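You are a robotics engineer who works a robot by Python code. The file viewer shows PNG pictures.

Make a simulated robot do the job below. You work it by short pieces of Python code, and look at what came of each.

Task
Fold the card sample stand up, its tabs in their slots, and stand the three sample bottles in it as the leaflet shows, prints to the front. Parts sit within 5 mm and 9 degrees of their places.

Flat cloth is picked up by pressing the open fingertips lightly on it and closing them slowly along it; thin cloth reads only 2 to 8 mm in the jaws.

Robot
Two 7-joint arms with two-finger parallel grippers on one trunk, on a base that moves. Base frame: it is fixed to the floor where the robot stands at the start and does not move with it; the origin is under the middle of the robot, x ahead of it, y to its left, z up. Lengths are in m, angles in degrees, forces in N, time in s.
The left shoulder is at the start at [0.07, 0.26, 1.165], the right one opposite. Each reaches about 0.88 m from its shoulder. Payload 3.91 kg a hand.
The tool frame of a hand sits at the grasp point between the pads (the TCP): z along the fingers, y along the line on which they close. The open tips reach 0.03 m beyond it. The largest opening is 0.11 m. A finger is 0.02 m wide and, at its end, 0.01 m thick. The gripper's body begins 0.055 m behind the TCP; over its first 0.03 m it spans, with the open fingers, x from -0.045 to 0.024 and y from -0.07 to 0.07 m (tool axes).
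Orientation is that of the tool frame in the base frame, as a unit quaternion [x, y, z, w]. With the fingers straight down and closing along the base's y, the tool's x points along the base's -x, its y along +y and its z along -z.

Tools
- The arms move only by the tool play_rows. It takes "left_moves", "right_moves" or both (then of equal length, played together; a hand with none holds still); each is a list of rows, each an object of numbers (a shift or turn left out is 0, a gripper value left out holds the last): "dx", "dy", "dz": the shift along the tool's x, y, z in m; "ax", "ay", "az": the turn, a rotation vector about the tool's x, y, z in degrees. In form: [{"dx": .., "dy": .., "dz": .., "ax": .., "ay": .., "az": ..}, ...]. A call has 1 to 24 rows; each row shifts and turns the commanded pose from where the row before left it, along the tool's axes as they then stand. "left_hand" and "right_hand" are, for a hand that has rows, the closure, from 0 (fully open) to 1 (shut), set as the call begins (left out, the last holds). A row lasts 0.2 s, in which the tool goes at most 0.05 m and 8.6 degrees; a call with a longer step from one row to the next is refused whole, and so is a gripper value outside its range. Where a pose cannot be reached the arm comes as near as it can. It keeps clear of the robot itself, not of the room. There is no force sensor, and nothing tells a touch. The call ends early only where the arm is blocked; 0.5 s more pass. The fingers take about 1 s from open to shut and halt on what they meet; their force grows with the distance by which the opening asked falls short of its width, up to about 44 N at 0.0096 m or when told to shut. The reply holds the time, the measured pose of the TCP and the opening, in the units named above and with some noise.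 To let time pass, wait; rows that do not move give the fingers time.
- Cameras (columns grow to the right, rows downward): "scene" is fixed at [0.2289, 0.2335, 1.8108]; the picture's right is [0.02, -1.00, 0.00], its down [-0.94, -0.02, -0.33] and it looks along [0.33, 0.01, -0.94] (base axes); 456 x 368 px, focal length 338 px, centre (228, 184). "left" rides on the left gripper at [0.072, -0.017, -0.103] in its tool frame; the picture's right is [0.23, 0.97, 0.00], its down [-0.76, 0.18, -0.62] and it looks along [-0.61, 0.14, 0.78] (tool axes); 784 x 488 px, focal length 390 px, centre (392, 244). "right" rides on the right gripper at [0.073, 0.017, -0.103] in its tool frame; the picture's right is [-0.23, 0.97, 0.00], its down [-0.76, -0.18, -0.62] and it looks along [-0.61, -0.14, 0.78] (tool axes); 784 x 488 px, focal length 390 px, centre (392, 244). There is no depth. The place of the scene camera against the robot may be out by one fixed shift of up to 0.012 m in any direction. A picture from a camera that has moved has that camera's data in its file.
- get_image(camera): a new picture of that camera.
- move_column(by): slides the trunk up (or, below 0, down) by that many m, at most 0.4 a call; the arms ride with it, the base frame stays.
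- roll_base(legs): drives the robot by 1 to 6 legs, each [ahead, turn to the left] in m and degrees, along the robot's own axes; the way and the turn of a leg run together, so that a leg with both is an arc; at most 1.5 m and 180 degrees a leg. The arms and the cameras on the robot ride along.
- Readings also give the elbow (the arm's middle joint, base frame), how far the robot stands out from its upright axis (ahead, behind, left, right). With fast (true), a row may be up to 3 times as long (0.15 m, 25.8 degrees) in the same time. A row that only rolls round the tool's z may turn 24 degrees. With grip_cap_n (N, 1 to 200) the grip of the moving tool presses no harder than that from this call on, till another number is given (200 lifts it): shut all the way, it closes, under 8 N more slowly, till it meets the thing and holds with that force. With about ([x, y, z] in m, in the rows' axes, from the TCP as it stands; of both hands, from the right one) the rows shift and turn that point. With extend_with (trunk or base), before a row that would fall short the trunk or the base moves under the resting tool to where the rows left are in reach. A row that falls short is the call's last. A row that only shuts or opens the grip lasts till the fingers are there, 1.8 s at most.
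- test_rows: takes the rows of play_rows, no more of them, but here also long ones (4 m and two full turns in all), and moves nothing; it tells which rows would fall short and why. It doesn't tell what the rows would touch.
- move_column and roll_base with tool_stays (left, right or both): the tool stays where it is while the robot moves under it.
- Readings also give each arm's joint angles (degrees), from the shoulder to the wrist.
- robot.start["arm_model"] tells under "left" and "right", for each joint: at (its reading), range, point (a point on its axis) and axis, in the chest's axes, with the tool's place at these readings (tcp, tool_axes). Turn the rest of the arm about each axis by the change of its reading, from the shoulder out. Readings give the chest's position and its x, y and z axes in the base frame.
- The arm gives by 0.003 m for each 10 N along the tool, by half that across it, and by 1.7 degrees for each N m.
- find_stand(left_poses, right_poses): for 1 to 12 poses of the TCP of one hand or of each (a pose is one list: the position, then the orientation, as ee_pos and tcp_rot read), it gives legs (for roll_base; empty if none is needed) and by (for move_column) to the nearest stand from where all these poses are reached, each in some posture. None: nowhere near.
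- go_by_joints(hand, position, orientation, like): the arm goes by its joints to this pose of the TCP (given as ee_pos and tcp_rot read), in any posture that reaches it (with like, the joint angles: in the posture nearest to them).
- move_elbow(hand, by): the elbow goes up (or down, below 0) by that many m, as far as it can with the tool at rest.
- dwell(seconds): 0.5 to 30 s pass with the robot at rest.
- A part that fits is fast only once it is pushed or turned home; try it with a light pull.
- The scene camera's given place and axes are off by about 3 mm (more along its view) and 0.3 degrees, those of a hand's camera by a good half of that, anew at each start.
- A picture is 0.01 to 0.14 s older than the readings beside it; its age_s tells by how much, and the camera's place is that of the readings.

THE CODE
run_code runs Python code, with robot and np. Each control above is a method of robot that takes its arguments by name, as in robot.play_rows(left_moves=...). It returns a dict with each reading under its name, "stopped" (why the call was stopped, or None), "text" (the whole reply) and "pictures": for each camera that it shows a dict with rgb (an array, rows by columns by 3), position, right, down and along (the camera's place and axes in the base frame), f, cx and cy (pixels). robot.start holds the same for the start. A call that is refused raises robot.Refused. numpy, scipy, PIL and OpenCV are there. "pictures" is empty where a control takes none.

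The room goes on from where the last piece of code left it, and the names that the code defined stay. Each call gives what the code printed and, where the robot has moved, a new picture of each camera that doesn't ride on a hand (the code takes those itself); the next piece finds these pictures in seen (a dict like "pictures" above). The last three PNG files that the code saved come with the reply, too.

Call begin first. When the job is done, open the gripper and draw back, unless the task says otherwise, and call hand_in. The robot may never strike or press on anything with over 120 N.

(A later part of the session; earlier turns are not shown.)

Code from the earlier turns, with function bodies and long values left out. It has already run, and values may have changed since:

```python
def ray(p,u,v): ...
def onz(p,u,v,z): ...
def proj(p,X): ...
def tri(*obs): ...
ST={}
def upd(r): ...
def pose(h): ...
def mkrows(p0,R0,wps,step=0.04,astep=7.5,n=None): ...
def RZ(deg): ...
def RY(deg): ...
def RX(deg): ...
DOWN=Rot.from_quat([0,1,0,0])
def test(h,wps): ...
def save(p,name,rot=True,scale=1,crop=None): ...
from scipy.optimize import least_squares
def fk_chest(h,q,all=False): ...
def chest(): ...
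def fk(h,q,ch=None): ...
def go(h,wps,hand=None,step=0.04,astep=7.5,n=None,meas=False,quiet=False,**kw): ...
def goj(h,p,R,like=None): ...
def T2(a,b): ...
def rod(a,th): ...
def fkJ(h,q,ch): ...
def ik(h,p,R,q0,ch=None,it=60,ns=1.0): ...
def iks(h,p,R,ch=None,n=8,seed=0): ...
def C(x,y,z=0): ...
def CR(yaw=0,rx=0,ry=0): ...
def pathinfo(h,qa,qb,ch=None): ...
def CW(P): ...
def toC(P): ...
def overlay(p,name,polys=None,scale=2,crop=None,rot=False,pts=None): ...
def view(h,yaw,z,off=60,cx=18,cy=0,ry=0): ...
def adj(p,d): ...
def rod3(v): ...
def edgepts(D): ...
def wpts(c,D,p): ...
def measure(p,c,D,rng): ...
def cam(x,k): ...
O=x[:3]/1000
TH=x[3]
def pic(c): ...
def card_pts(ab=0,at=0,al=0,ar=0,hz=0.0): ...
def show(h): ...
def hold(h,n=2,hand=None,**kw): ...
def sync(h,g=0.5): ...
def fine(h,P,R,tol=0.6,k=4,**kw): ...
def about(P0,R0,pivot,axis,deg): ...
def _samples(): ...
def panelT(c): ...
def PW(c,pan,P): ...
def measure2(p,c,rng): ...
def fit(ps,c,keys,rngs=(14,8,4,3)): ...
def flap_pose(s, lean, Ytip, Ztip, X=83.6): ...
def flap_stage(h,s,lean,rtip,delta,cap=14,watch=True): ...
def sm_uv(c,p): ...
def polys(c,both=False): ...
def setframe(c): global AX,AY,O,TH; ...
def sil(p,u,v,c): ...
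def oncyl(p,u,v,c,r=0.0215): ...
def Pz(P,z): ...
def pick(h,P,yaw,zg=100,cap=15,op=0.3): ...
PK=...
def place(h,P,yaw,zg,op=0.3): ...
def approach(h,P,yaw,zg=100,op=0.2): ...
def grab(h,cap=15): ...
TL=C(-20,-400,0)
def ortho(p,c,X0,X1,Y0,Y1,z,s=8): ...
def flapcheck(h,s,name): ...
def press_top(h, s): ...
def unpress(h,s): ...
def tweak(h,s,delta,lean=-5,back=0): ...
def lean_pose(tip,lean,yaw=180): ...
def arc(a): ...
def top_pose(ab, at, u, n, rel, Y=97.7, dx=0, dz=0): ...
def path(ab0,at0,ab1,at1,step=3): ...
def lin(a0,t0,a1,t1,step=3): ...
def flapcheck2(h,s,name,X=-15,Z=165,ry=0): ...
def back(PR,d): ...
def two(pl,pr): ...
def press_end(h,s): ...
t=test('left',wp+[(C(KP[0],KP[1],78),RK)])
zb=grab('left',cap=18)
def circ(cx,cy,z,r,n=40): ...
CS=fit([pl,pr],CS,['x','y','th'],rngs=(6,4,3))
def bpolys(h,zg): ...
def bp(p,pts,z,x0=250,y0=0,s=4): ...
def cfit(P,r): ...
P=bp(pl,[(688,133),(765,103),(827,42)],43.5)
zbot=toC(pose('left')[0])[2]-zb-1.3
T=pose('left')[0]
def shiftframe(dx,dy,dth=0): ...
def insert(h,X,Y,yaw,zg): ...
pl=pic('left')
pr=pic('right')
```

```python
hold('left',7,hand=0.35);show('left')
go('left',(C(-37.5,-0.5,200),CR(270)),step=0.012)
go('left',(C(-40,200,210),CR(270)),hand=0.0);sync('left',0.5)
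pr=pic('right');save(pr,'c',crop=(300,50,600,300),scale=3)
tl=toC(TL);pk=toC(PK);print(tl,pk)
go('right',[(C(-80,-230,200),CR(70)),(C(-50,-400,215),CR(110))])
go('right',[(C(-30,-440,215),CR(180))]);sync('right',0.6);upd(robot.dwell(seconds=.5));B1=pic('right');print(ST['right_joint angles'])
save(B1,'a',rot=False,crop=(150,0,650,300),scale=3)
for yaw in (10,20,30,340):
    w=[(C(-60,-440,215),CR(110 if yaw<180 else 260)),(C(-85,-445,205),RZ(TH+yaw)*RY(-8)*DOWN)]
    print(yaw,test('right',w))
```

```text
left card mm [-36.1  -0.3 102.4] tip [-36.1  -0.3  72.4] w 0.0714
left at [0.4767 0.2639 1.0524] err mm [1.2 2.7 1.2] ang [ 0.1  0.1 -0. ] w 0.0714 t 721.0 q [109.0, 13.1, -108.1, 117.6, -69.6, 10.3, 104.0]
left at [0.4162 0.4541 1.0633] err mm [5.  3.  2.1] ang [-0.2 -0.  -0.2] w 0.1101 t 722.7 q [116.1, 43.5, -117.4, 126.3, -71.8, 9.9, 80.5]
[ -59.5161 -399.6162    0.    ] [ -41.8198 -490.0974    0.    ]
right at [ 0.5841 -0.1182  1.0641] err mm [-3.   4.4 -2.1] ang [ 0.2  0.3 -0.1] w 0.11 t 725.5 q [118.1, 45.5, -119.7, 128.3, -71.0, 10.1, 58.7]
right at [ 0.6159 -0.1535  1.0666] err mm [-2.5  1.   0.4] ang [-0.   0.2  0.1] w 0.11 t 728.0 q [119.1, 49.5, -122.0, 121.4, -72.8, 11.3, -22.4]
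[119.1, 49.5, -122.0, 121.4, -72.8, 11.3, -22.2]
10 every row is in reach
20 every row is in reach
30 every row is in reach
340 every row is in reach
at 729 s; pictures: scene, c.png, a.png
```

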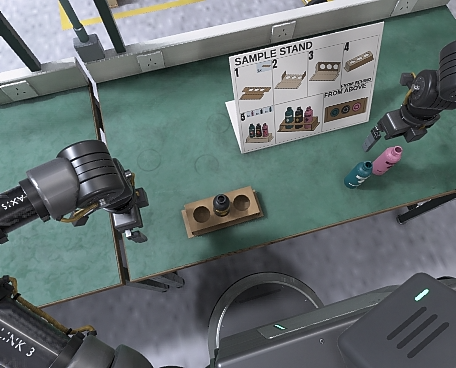

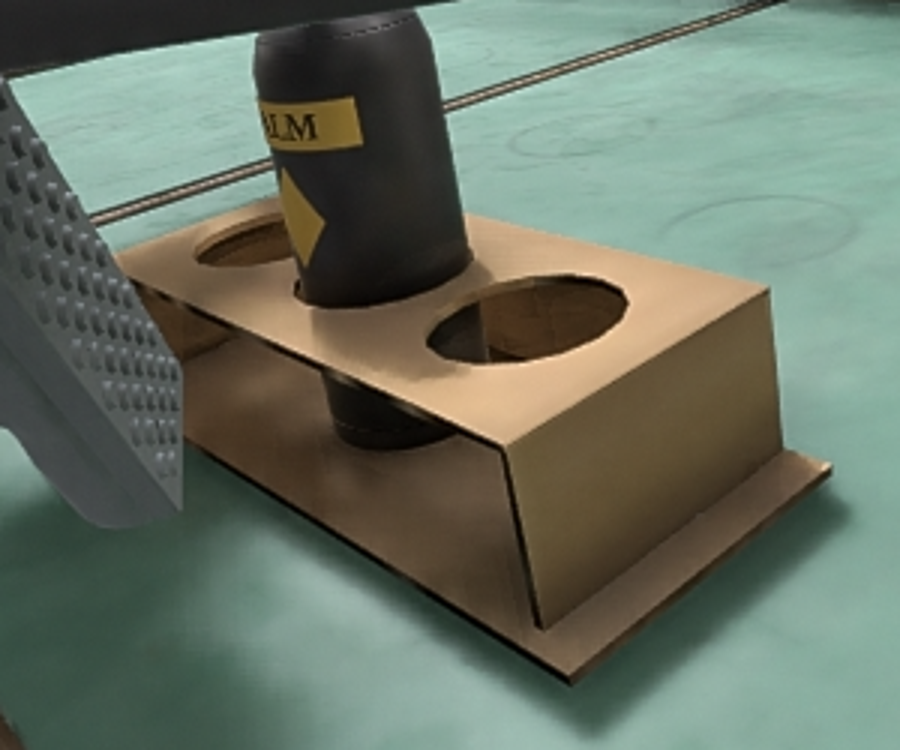

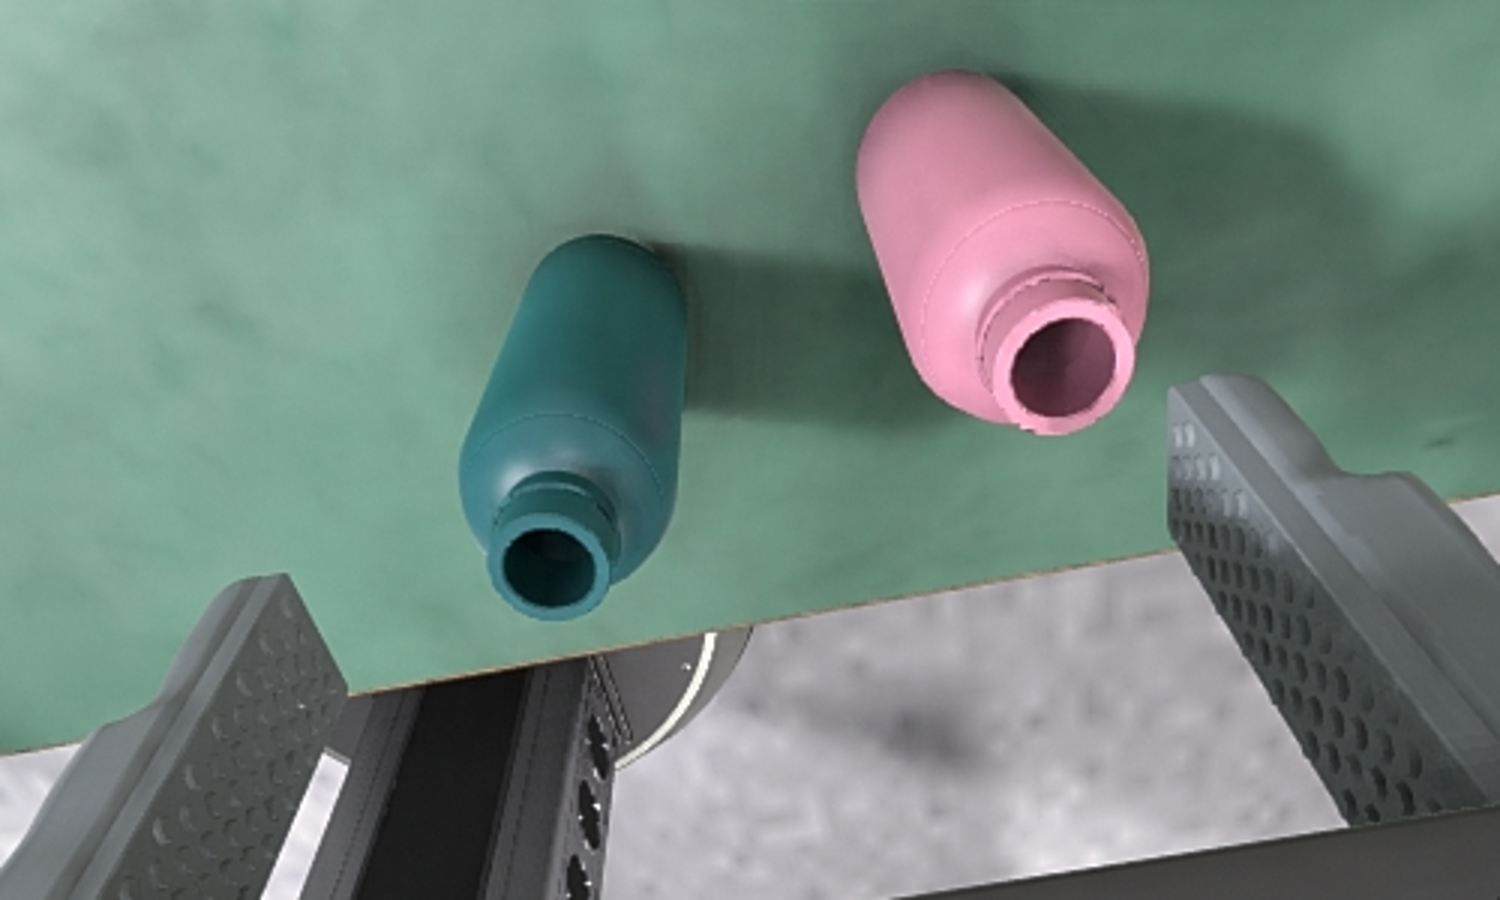

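```python
go('right',[(C(-60,-440,215),CR(110)),(C(-85,-445,205),RZ(TH+12)*RY(-8)*DOWN)]);sync('right',0.6);upd(robot.dwell(seconds=.5));B2=pic('right')
save(B2,'a',rot=False,crop=(150,0,650,300),scale=3)
```

```text
right at [ 0.5684 -0.1752  1.0566] err mm [0.7 1.  0.4] ang [ 0.2  0.1 -0.4] w 0.11 t 733.8 q [120.0, 59.2, -120.5, 138.3, -72.4, -0.3, 153.7]
at 734 s; pictures: scene, a.png
```

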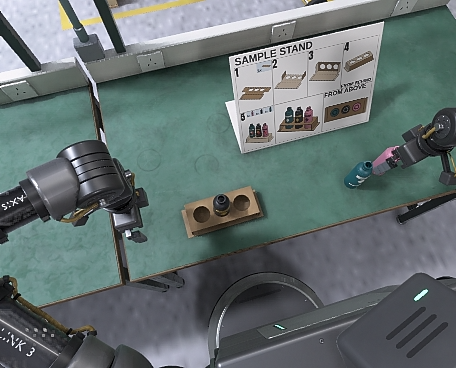

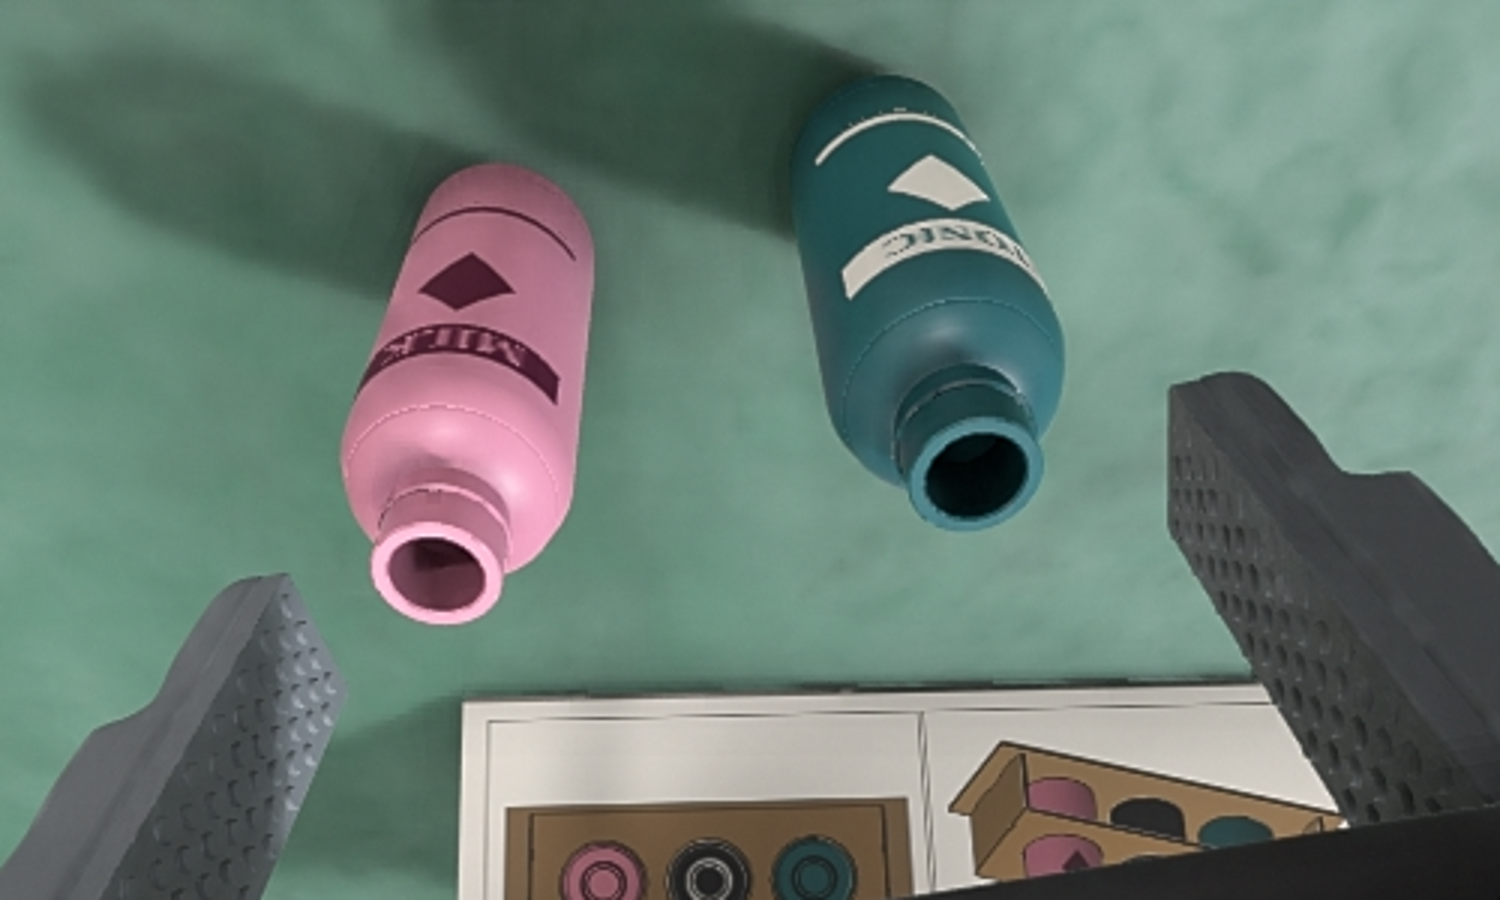

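```python
def c3(u,v): return 150+u/3,v/3
teal,e=tri((B1,*c3(549,567)),(B2,*c3(975,474)));print(toC(teal),e)
pink,e=tri((B1,*c3(1064,366)),(B2,*c3(437,573)));print(toC(pink),e)
d=[oncyl(B2,*c3(u,v),teal,.0227) for u,v in((931,154),(951,210),(887,188),(990,199))];print(d);dirT=np.mean([x[0]%360 for x in d])
d=[oncyl(B2,*c3(u,v),pink,.0227) for u,v in((472,252),(457,311),(419,291),(515,290))];print(d);dirP=np.mean([x[0]%360 for x in d])
print(dirT,dirP);THp=TH
yT=90+dirT
go('right',[(C(-60,-420,215),CR(110)),(C(-60,-400,215),CR(200))])
p=approach('right',teal,yT)
```

```text
[ -58.5345 -399.6219  127.7571] [0.0, 0.0]
[ -41.6516 -495.3963  127.5975] [0.0002, 0.0002]
[(np.float64(-188.1001194940788), np.float64(44.71122385512982)), (np.float64(-186.25151692715642), np.float64(73.23003328811528)), (np.float64(-160.20172497482938), np.float64(58.61973391065101)), (np.float64(143.67871180471818), np.float64(58.145566326950224))]
[(np.float64(-183.03196817154029), np.float64(45.28760669282572)), (np.float64(-183.28946877815372), np.float64(72.47369309810792)), (np.float64(-158.01866781296025), np.float64(59.53476152954884)), (np.float64(150.53869344637937), np.float64(57.927434440138704))]
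172.2813376021634 176.5496471709313
right at [ 0.5773 -0.1241  1.066 ] err mm [-0.3  1.6 -0.2] ang [-0.3 -0.2  0.1] w 0.11 t 740.4 q [118.4, 46.2, -119.3, 130.3, -71.8, 9.3, -30.0]
right at [ 0.5768 -0.1241  1.051 ] err mm [-2.   0.8 -0.2] ang [-0.2 -0.1  0.2] w 0.0887 t 742.6 q [116.3, 45.8, -120.6, 129.8, -70.4, 6.9, -92.9]
right at [ 0.5789 -0.1234  0.964 ] err mm [ 0.1  1.5 -2.2] ang [-0.2 -0.1  0. ] w 0.0887 t 744.1 q [104.1, 44.3, -124.2, 124.7, -64.6, -5.0, -96.7]
right card mm [ -58.2 -399.7  100. ] tip [ -58.1 -399.6   70. ] w 0.0887
at 747 s; pictures: scene, a.png
```

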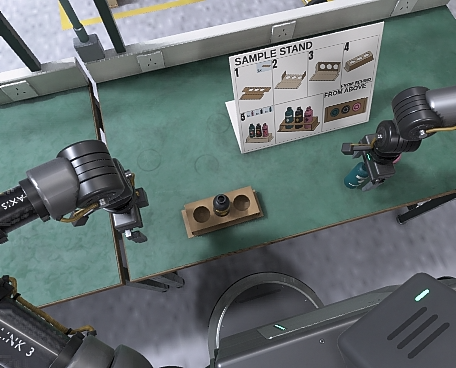

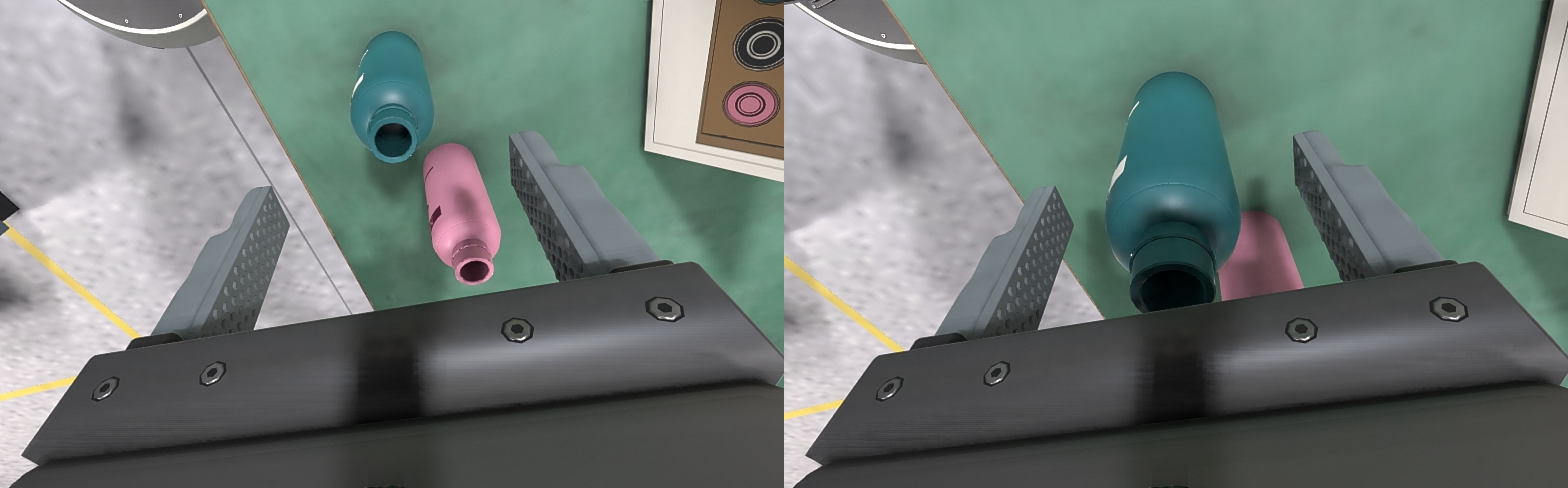

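```python
go('left',[(C(-90,270,200),CR(285)),(C(-110,215,115),RZ(TH+300)*RY(-35)*DOWN)]);sync('left',.5)
zt=grab('right',cap=18)
wp=[(C(-50,-300,260),CR(270)),(C(-38.5,58.5,260),CR(270)),(C(-38.5,58.5,160),CR(270))]
t=test('right',[(Pz(teal,170),CR(yT))]+wp);print(t);assert 'every row' in t
go('right',(Pz(teal,170),CR(yT)),step=0.012)
go('right',wp[:2],step=0.025);sync('right',0.6)
go('right',wp[2:],step=0.012);sync('right',0.6)
fine('right',C(-38.5,58.5,151),CR(270),tol=0.7)
pr=pic('right');pl=pic('left')
overlay(pr,'a',bpolys('right',zt),scale=5,crop=(290,10,490,190));overlay(pl,'b',bpolys('right',zt),rot=True,scale=3,crop=(200,50,600,300))
```

```text
left at [0.3401 0.443  0.9657] err mm [ 0.1 -0.8 -0.5] ang [ 0.2 -0.2  0.2] w 0.1101 t 749.3 q [92.6, 78.9, -122.1, 137.8, -32.5, -14.7, 74.0]
right card mm [ -57.8 -399.9  100.3] tip [ -57.8 -399.8   70.3] w 0.0439
right hand would fall short: row 3 (row 3: the arm would meet the robot's body; short by 0.011 m and 0.0 degrees; another posture of the arm reaches the last pose; with extend_with the robot looks for a place from which the rows are in reach)
Traceback (most recent call last):
  File "code100", line 4, in <module>
    t=test('right',[(Pz(teal,170),CR(yT))]+wp);print(t);assert 'every row' in t
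                                                               ^^^^^^^^^^^^^^^^
AssertionError
at 754 s; pictures: scene
```

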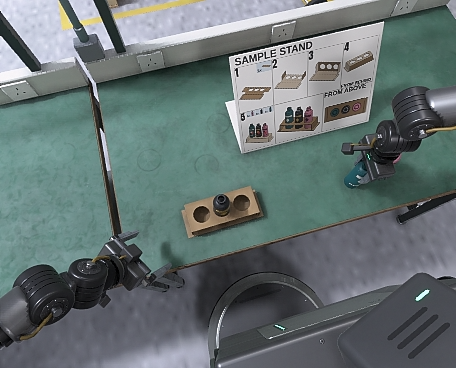

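```python
wp=[(C(0,-330,170),CR(270)),(C(55,-200,170),CR(270)),(C(55,65,170),CR(270)),(C(-38.5,60,165),CR(270))]
t=test('right',[(Pz(teal,170),CR(yT))]+wp+[(C(-38.5,58.5,100),CR(270))]);print(t);assert 'every row' in t
go('right',(Pz(teal,170),CR(yT)),step=0.012)
go('right',wp[:3],step=0.022);sync('right',0.6)
go('right',wp[3:],step=0.012);sync('right',0.6)
fine('right',C(-38.5,58.5,151),CR(270),tol=0.7)
pr=pic('right');pl=pic('left')
overlay(pr,'a',bpolys('right',zt),scale=5,crop=(290,10,490,190));overlay(pl,'b',bpolys('right',zt),rot=True,scale=3,crop=(200,50,600,300))
```

```text
right hand would fall short: row 4, 5 (row 4: joint 2, 5 at its end (1 is at the shoulder); short by 0.036 m and 0.0 degrees; another posture of the arm reaches the last pose; with extend_with the robot looks for a place from which the rows are in reach)
Traceback (most recent call last):
  File "code101", line 2, in <module>
    t=test('right',[(Pz(teal,170),CR(yT))]+wp+[(C(-38.5,58.5,100),CR(270))]);print(t);assert 'every row' in t
                                                                                             ^^^^^^^^^^^^^^^^
AssertionError
at 754 s; pictures: scene
```

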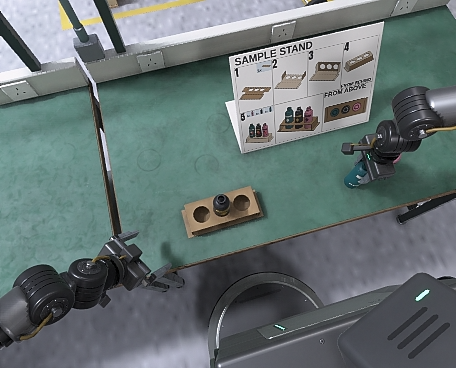

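```python
c0,A0=chest()
for dh in (0,10,15,20):
    ch=(c0,RZ(dh).as_matrix()@A0)
    for nm,P in (('behind',C(55,65,170)),('over',C(-38.5,58.5,165)),('in',C(-38.5,58.5,100)),('up',C(-38.5,58.5,200))):
        q,e,m,pts=ik('right',P,CR(270),[105,-10,-120,80,-60,20,-80],ch,it=40,ns=.3);print(dh,nm,np.round(q),round(e,3),round(m))
```

```text
0 behind [ 103.  -23. -123.   49.  -65.   35.  -96.] 0.09 0
0 over [ 104.  -23. -110.   76.  -68.   19.  -79.] 0.015 0
0 in [  93.  -23. -110.   71.  -70.   10.  -84.] 0.023 0
0 up [ 110.  -23. -109.   77.  -66.   24.  -77.] 0.011 0
10 behind [ 104.  -15. -117.   66.  -67.   24.  -88.] 0.0 8
10 over [ 105.  -13. -111.   89.  -65.   15.  -68.] 0.0 10
10 in [  96.  -13. -113.   85.  -66.    8.  -72.] 0.0 10
10 up [ 110.  -12. -111.   91.  -65.   20.  -67.] 0.0 11
15 behind [ 104.   -7. -116.   74.  -66.   21.  -83.] 0.0 16
15 over [ 106.   -7. -112.   95.  -65.   13.  -63.] 0.0 16
15 in [  96.   -7. -113.   91.  -66.    6.  -67.] 0.0 16
15 up [ 110.   -6. -111.   97.  -65.   18.  -62.] 0.0 17
20 behind [ 105.   -0. -116.   82.  -66.   18.  -78.] 0.0 18
20 over [ 106.   -1. -112.  101.  -65.   11.  -59.] 0.0 19
20 in [  97.   -2. -114.   97.  -65.    4.  -62.] 0.0 19
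20 up [ 111.   -1. -111.  103.  -65.   16.  -58.] 0.0 19
at 754 s; pictures: none, as the robot has not moved
```

```python
go('right',(Pz(teal,175),CR(yT)),step=0.012)
go('left',[(C(-40,260,210),CR(270))])
r=upd(robot.roll_base(legs=[[0,14]]));CMD={};print(r['stopped'],ST['robot x, y, heading'],toC(ST['left_ee_pos']),toC(ST['right_ee_pos']))
wl=[(C(-100,270,200),CR(285)),(C(-100,215,115),RZ(TH+300)*RY(-35)*DOWN)]
t=test('left',wl);print(t)
if 'every row' in t: go('left',wl);sync('left',.6)
wp=[(C(55,-200,170),CR(270)),(C(55,65,170),CR(270)),(C(-38.5,60,165),CR(270))]
t=test('right',wp+[(C(-38.5,58.5,100),CR(270))]);print(t);assert 'every row' in t
go('right',wp[:2],step=0.022);sync('right',0.7)
go('right',wp[2:],step=0.012);sync('right',0.6)
fine('right',C(-38.5,58.5,152),CR(270),tol=0.7)
pr=pic('right');pl=pic('left')
overlay(pr,'a',bpolys('right',zt),scale=5,crop=(290,10,490,190));overlay(pl,'b',bpolys('right',zt),rot=True,scale=3,crop=(200,50,600,300))
```

```text
right at [ 0.5799 -0.1257  1.0275] err mm [ 1.1 -0.8  1.3] ang [0.2 0.  0.1] w 0.0439 t 755.9 q [113.1, 45.9, -121.9, 128.2, -68.5, 3.5, -94.5]
left at [0.3912 0.5063 1.0579] err mm [-1.4 -1.9 -3.3] ang [ 0.2 -0.1  0.1] w 0.1101 t 758.6 q [118.2, 52.1, -120.2, 125.9, -74.2, 9.2, 71.4]
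None [0.0875, 0.045, 31.4] [-137.9054  352.5938  207.3   ] [   7.2119 -288.4236  177.    ]
every row is in reach
left at [0.3482 0.4457 0.9673] err mm [-1.3 -1.2  1.1] ang [-0.1  0.   0.1] w 0.1101 t 762.9 q [88.3, 56.2, -111.7, 126.6, -36.4, -8.9, 77.7]
every row is in reach
right at [0.5446 0.3499 1.022 ] err mm [ 1.4 -2.2  0.8] ang [-0.1 -0.2  0.1] w 0.0439 t 767.1 q [103.5, -8.4, -115.1, 73.1, -67.8, 20.4, -84.4]
right at [0.4545 0.3202 1.0154] err mm [-1.4  1.8 -0.8] ang [-0.1  0.3  0.1] w 0.0439 t 769.0 q [102.5, -7.5, -108.0, 93.0, -69.6, 11.6, -66.2]
right card mm [-37.7  59.1 151.4] tip [-37.8  59.  121.4] w 0.0439
at 772 s; pictures: scene, a.png, b.png
```

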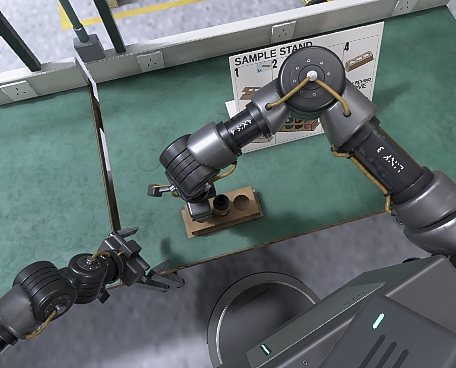

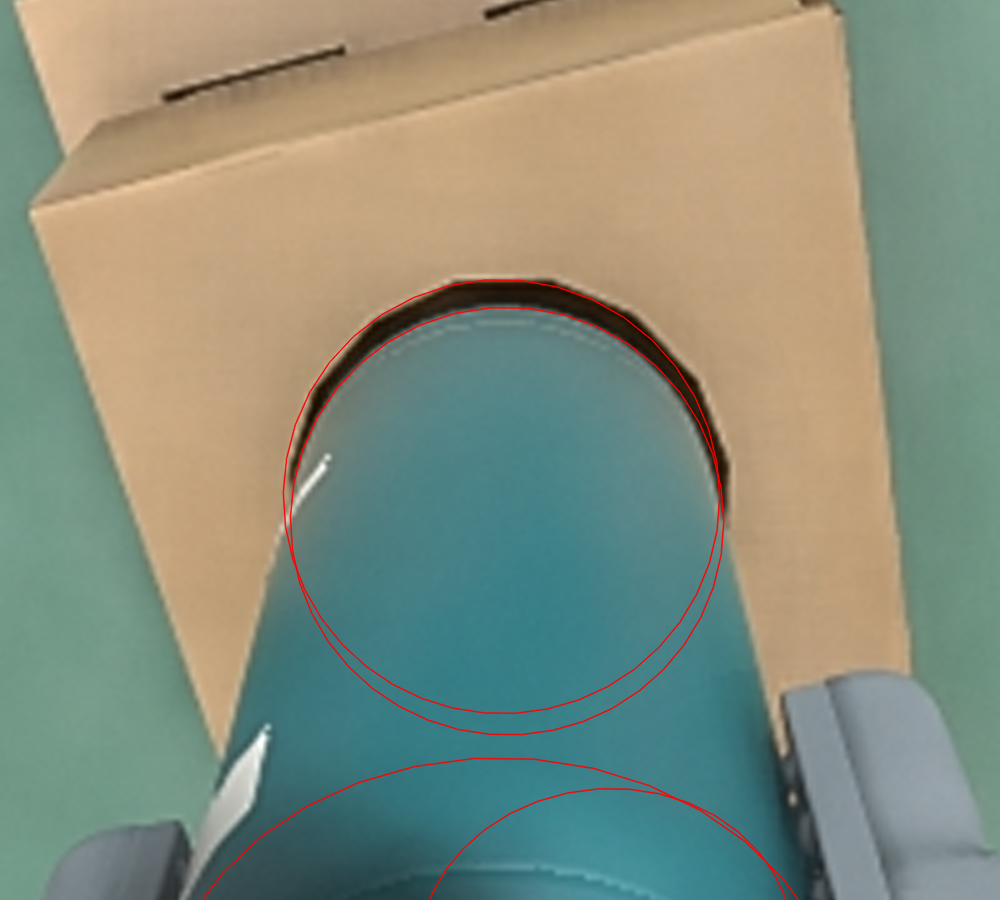

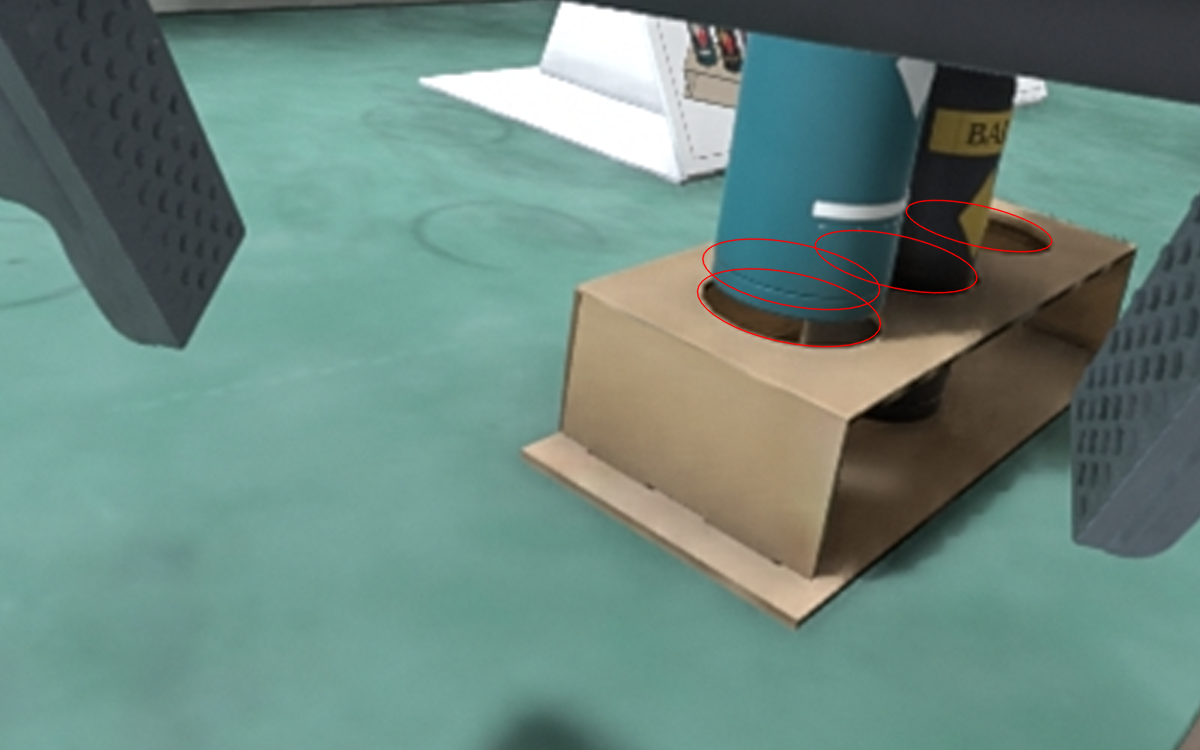

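```python
fine('right',C(-37.5,58.7,146),CR(270),tol=0.6,k=5)
pr=pic('right');pl=pic('left')
save(pr,'a',rot=False,scale=5,crop=(300,20,480,160));save(pl,'b',scale=7,crop=(280,160,410,260))
```

```text
right card mm [-38.3  58.4 145.8] tip [-38.3  58.2 115.8] w 0.0439
at 777 s; pictures: scene, a.png, b.png
```

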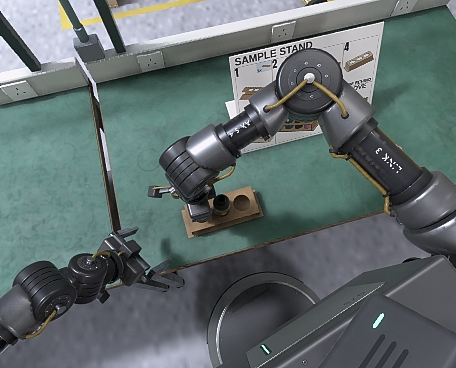

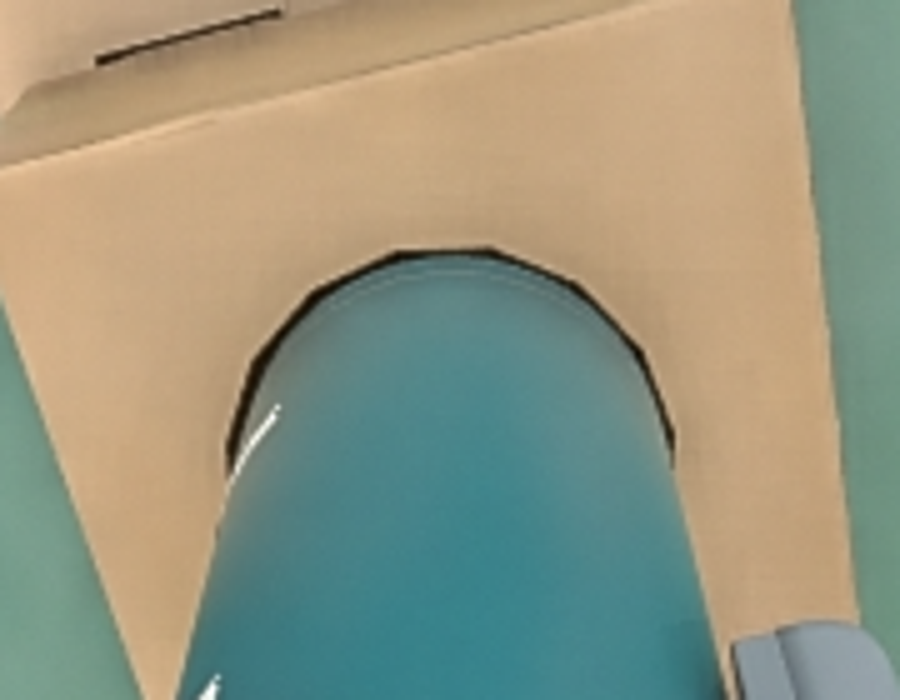

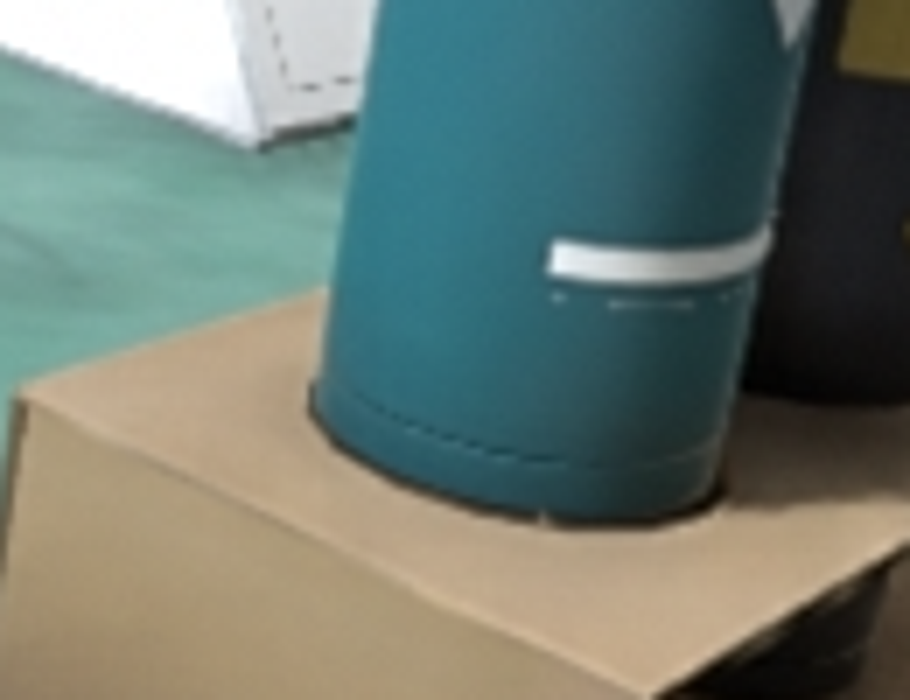

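```python
ok=insert('right',-38.2,58.4,270,zt)
pr=pic('right');pl=pic('left');save(pr,'a',rot=False,crop=(200,0,600,300),scale=2.5)
if ok:
    hold('right',7,hand=0.35);show('right')
    go('right',(C(-38.2,58.4,200),CR(270)),step=0.012)
    pl=pic('left')
save(pl,'b',crop=(200,50,600,300),scale=3)
```

```text
142.3 [-39.6  57.7 143.6]
136.3 [-38.6  58.2 136. ]
120.3 [-39.2  58.1 120. ]
108.3 [-39.8  58.1 108.3]
right card mm [-39.3  58.4 103.5] tip [-39.2  58.4  73.5] w 0.0439
right card mm [-39.3  58.  102. ] tip [-39.3  58.1  72. ] w 0.071
right at [0.4561 0.3172 1.0515] err mm [-0.5  0.2  0.3] ang [0.2 0.1 0.1] w 0.071 t 788.1 q [107.1, -6.4, -107.3, 95.0, -69.1, 15.4, -65.2]
at 788 s; pictures: scene, a.png, b.png
```

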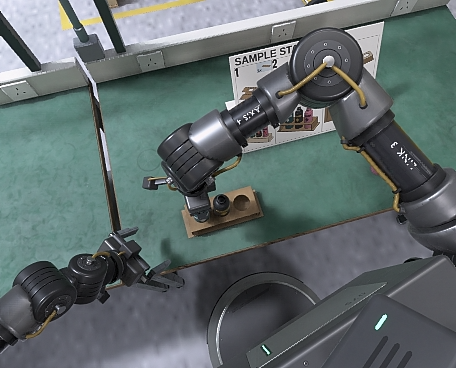

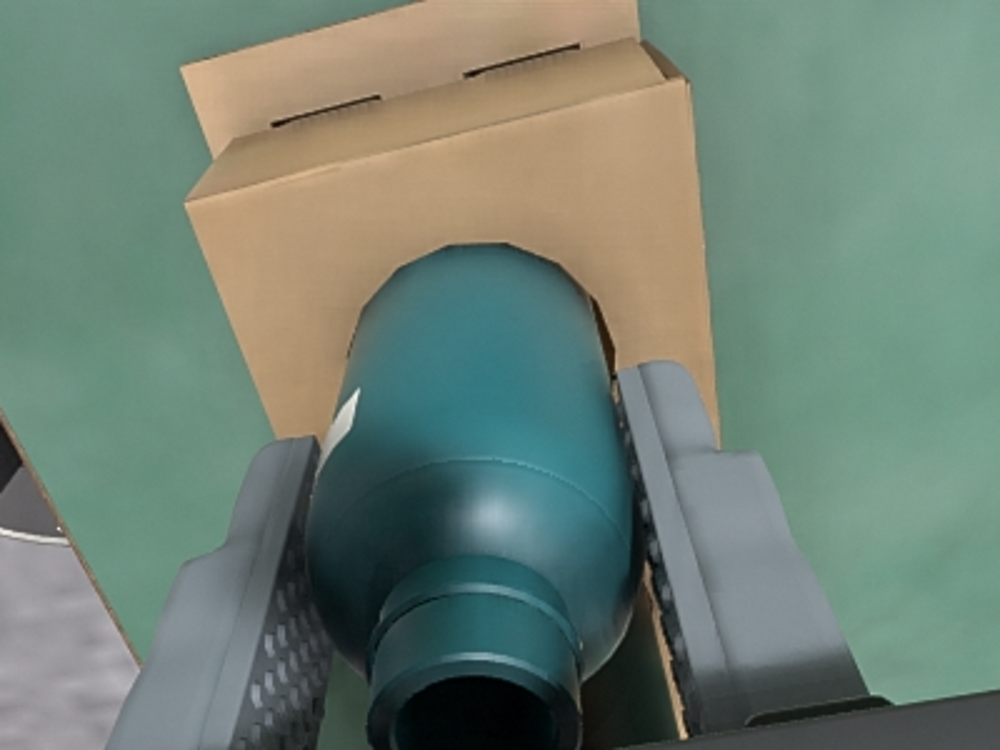

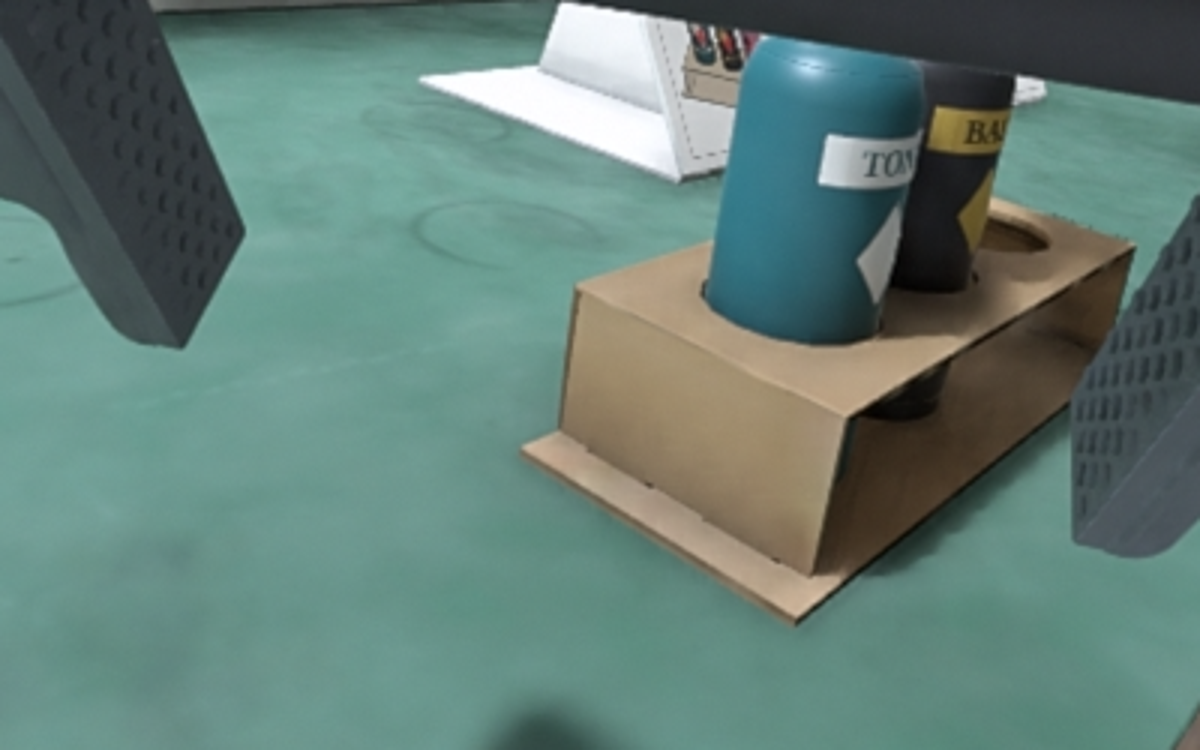

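```python
yP=dirP-90
wp=[(C(-20,-100,215),CR(200)),(C(-30,-330,215),CR(110)),(Pz(pink,200),CR(yP))]
t=test('right',wp+[(Pz(pink,100),CR(yP))]);print(t);assert 'every row' in t
go('right',wp,hand=0.2);sync('right',0.5)
p=approach('right',pink,yP)
```

```text
right hand would fall short: row 3 (row 3: joint 3, 5 at its end (1 is at the shoulder); short by 0.01 m and 1.0 degrees; another posture of the arm reaches the last pose; with extend_with the robot looks for a place from which the rows are in reach)
Traceback (most recent call last):
  File "code106", line 3, in <module>
    t=test('right',wp+[(Pz(pink,100),CR(yP))]);print(t);assert 'every row' in t
                                                               ^^^^^^^^^^^^^^^^
AssertionError
at 788 s; pictures: scene
```

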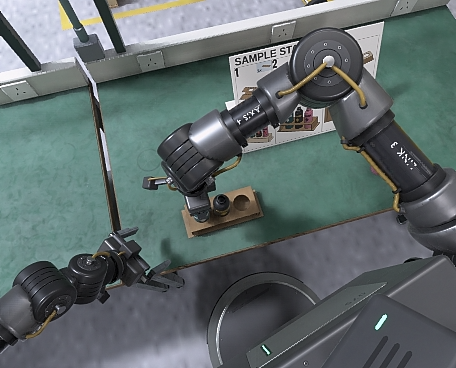

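```python
go('right',[(C(-20,-100,215),CR(200)),(C(-40,-280,215),CR(120))],hand=0.2)
go('left',[(C(-90,300,210),CR(280))])
r=upd(robot.roll_base(legs=[[0,-10]]));CMD={};print(r['stopped'],ST['robot x, y, heading'],toC(ST['left_ee_pos']),toC(ST['right_ee_pos']))
wp=[(Pz(pink,200),CR(yP))]
t=test('right',wp+[(Pz(pink,100),CR(yP)),(Pz(pink,165),CR(yP)),(C(-38.5,-58.5,165),CR(90)),(C(-38.5,-58.5,100),CR(90))]);print(t);assert 'every row' in t
go('right',wp);sync('right',0.6)
p=approach('right',pink,yP)
```

```text
right at [ 0.5598 -0.0055  1.0667] err mm [ 0.3 -0.1  0.5] ang [-0.   0.3 -0.1] w 0.0881 t 792.9 q [116.8, 45.3, -116.6, 139.7, -71.4, 7.0, 74.6]
left at [0.3313 0.5309 1.0602] err mm [-1.4  0.1 -1. ] ang [-0.3  0.  -0. ] w 0.1101 t 795.1 q [113.6, 41.5, -116.2, 120.2, -72.5, 10.2, 73.0]
None [0.0914, 0.0469, 21.0] [-29.2026 226.0072 208.6   ] [ -82.076  -353.2026  215.3   ]
every row is in reach
right at [ 0.6249 -0.21    1.0535] err mm [0.4 0.7 2.3] ang [-0.   0.2  0.2] w 0.0881 t 798.7 q [120.0, 64.9, -122.2, 122.3, -79.6, 8.0, 61.0]
right at [ 0.6256 -0.2121  1.0508] err mm [ 1.1 -1.4 -0.4] ang [-0.   0.2  0.2] w 0.0881 t 799.2 q [119.6, 65.0, -122.3, 122.2, -79.4, 7.7, 60.9]
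right at [ 0.626  -0.2107  0.9651] err mm [ 1.5  0.  -1.1] ang [-0.2 -0.1  0.2] w 0.0881 t 800.8 q [106.8, 63.9, -125.3, 118.6, -68.9, -3.2, 58.4]
right card mm [ -42.  -495.2  100. ] tip [ -42.  -495.3   70. ] w 0.0881
at 803 s; pictures: scene, a.png
```

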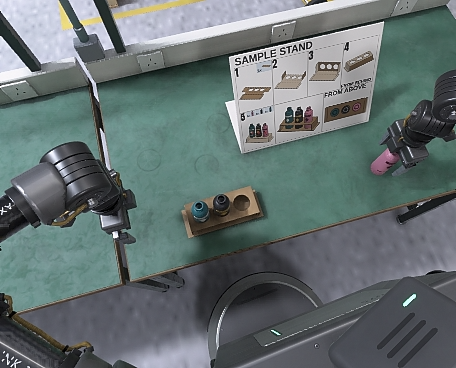

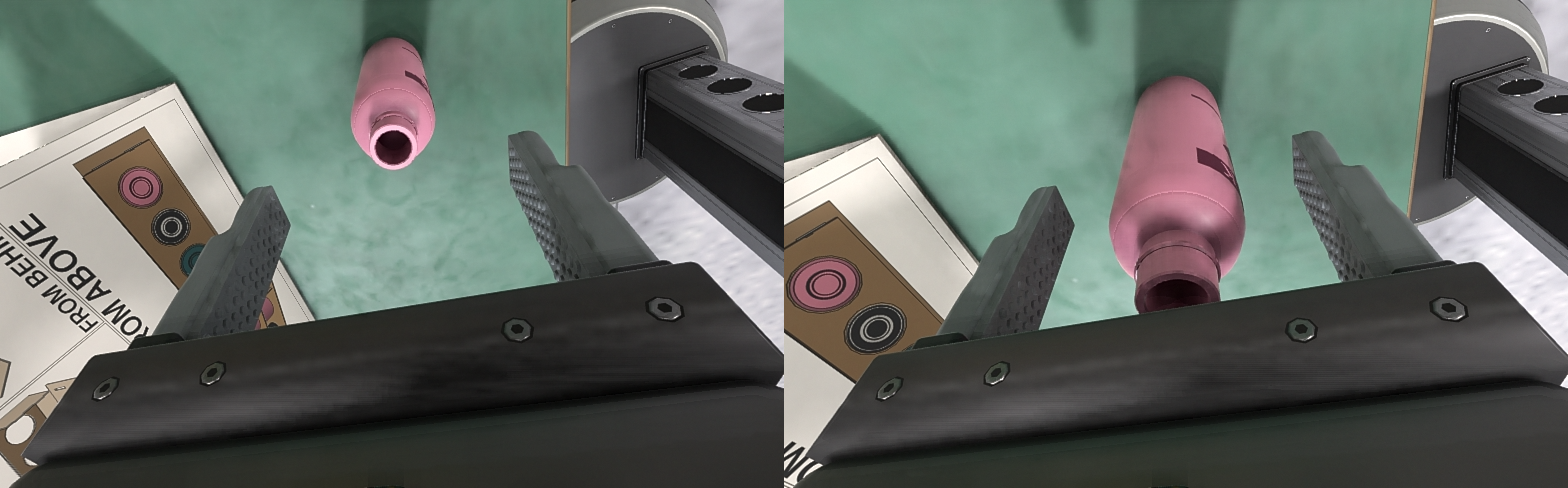

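```python
zp=grab('right',cap=18)
go('right',(Pz(pink,165),CR(yP)),step=0.012)
go('right',[(C(-30,-300,165),CR(90)),(C(-38.5,-110,165),CR(90))],step=0.022);sync('right',0.6)
go('right',[(C(-38.5,-60,162),CR(90))],step=0.01);sync('right',0.6)
fine('right',C(-38.5,-58.5,152),CR(90),tol=0.7)
pr=pic('right')
overlay(pr,'a',bpolys('right',zp),scale=5,crop=(290,10,490,190))
```

```text
right card mm [ -41.7 -496.1   99.6] tip [ -41.7 -496.1   69.6] w 0.0442
right at [ 0.6237 -0.2114  1.0162] err mm [-0.8 -0.7  0. ] ang [-0.  -0.   0.1] w 0.0442 t 809.7 q [112.9, 65.3, -121.3, 121.5, -76.5, 2.7, 60.4]
right at [0.5103 0.156  1.0149] err mm [ 1.9 -0.8 -1.3] ang [-0.   0.2 -0.2] w 0.0442 t 813.9 q [103.9, 6.2, -108.7, 111.8, -69.0, 6.8, 107.9]
right at [0.4924 0.2053 1.012 ] err mm [-0.5  1.  -1.2] ang [-0.1  0.2 -0.2] w 0.0442 t 815.4 q [102.8, -1.2, -107.5, 104.4, -69.7, 8.2, 108.4]
right card mm [-38.5 -56.7 152.6] tip [-38.7 -56.8 122.6] w 0.0442
at 818 s; pictures: scene, a.png
```

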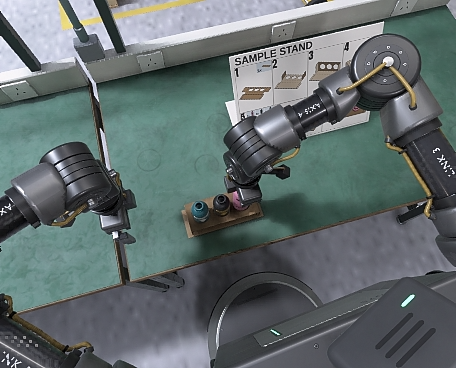

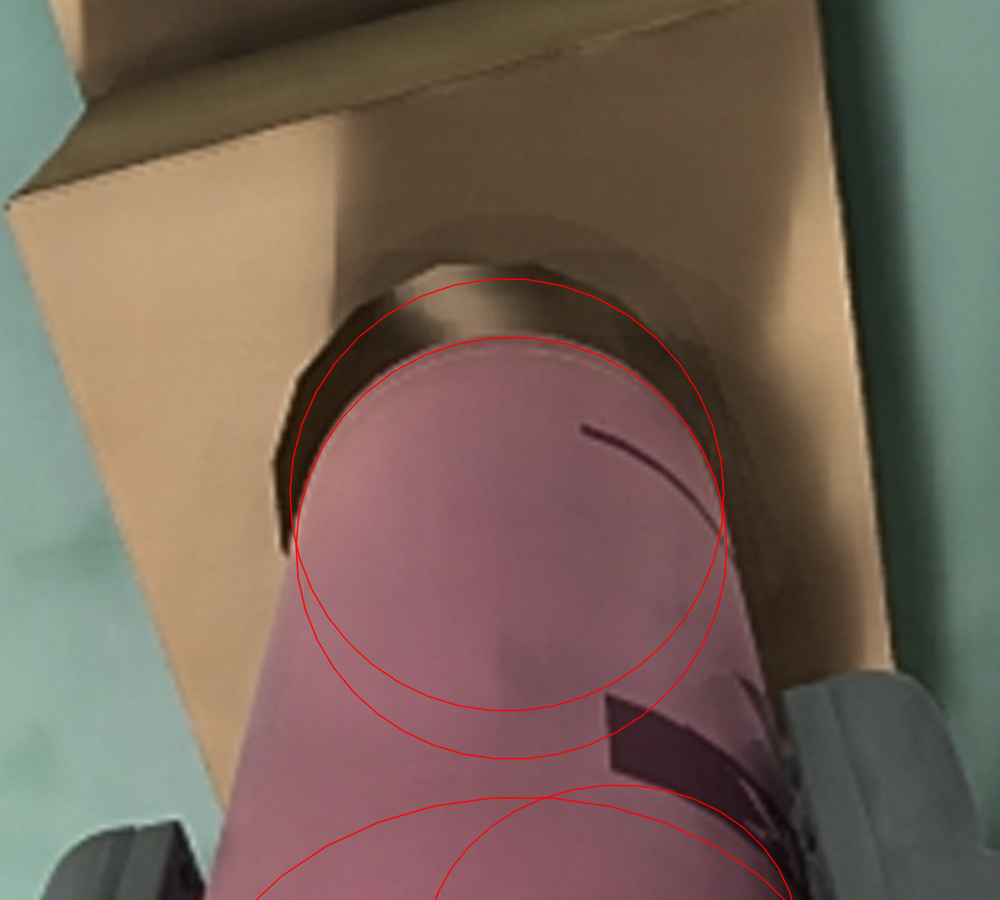

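```python
import inspect
fine('right',C(-37.2,-60,146),CR(90),tol=0.6,k=5)
show('right')
p=pic('right')
save(p,'a',rot=False,scale=5,crop=(300,20,480,160))
save(p,'b',rot=False,scale=1)
```

```text
right card mm [-36.3 -62.2 145.5] tip [-36.2 -62.3 115.5] w 0.0442
right card mm [-36.3 -62.2 145.5] tip [-36.2 -62.3 115.5] w 0.0442
at 823 s; pictures: scene, a.png, b.png
```

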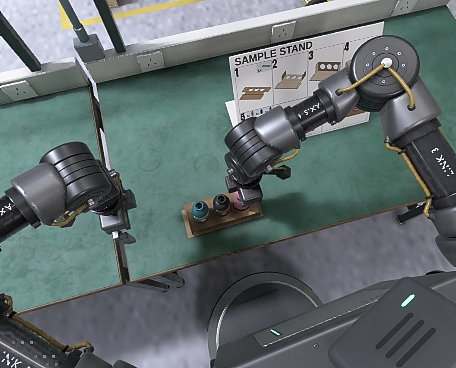

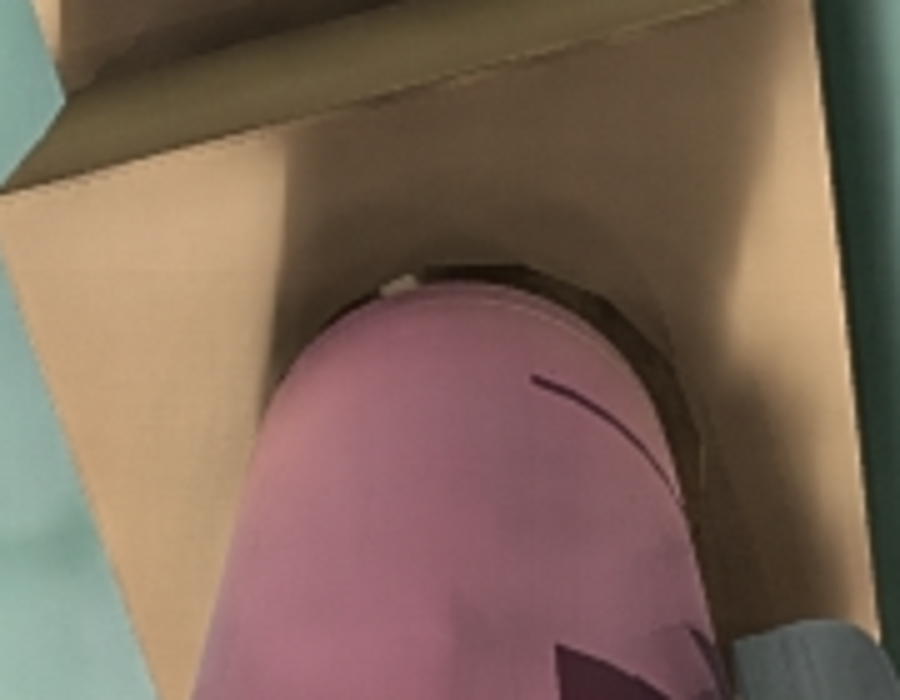

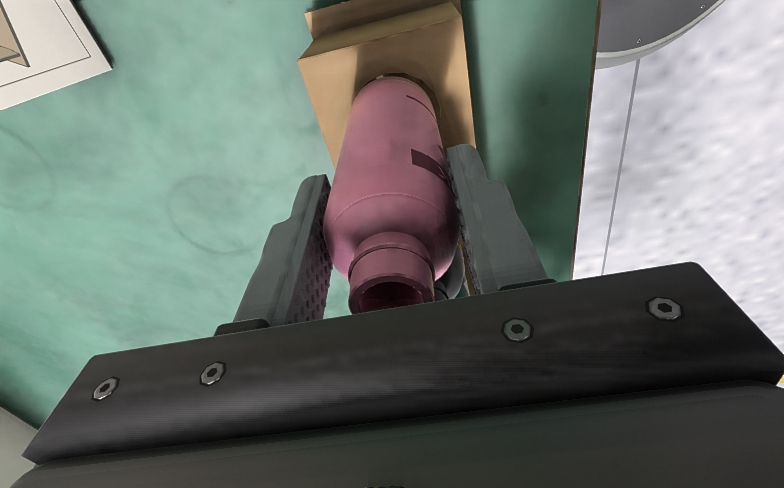

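```python
print('cmd',np.round(toC(CMD['right'][0]),1))
hold('right',3); show('right')
p=pic('right')
overlay(p,'a',bpolys('right',zp),scale=5,crop=(300,20,480,160))
print(ST['right_joint angles'])
```

```text
cmd [-37.2 -60.  146. ]
right card mm [-36.3 -62.1 145.6] tip [-36.2 -62.2 115.6] w 0.0442
[101.1, -1.5, -108.6, 103.6, -69.3, 6.3, 107.8]
at 823 s; pictures: scene, a.png
```

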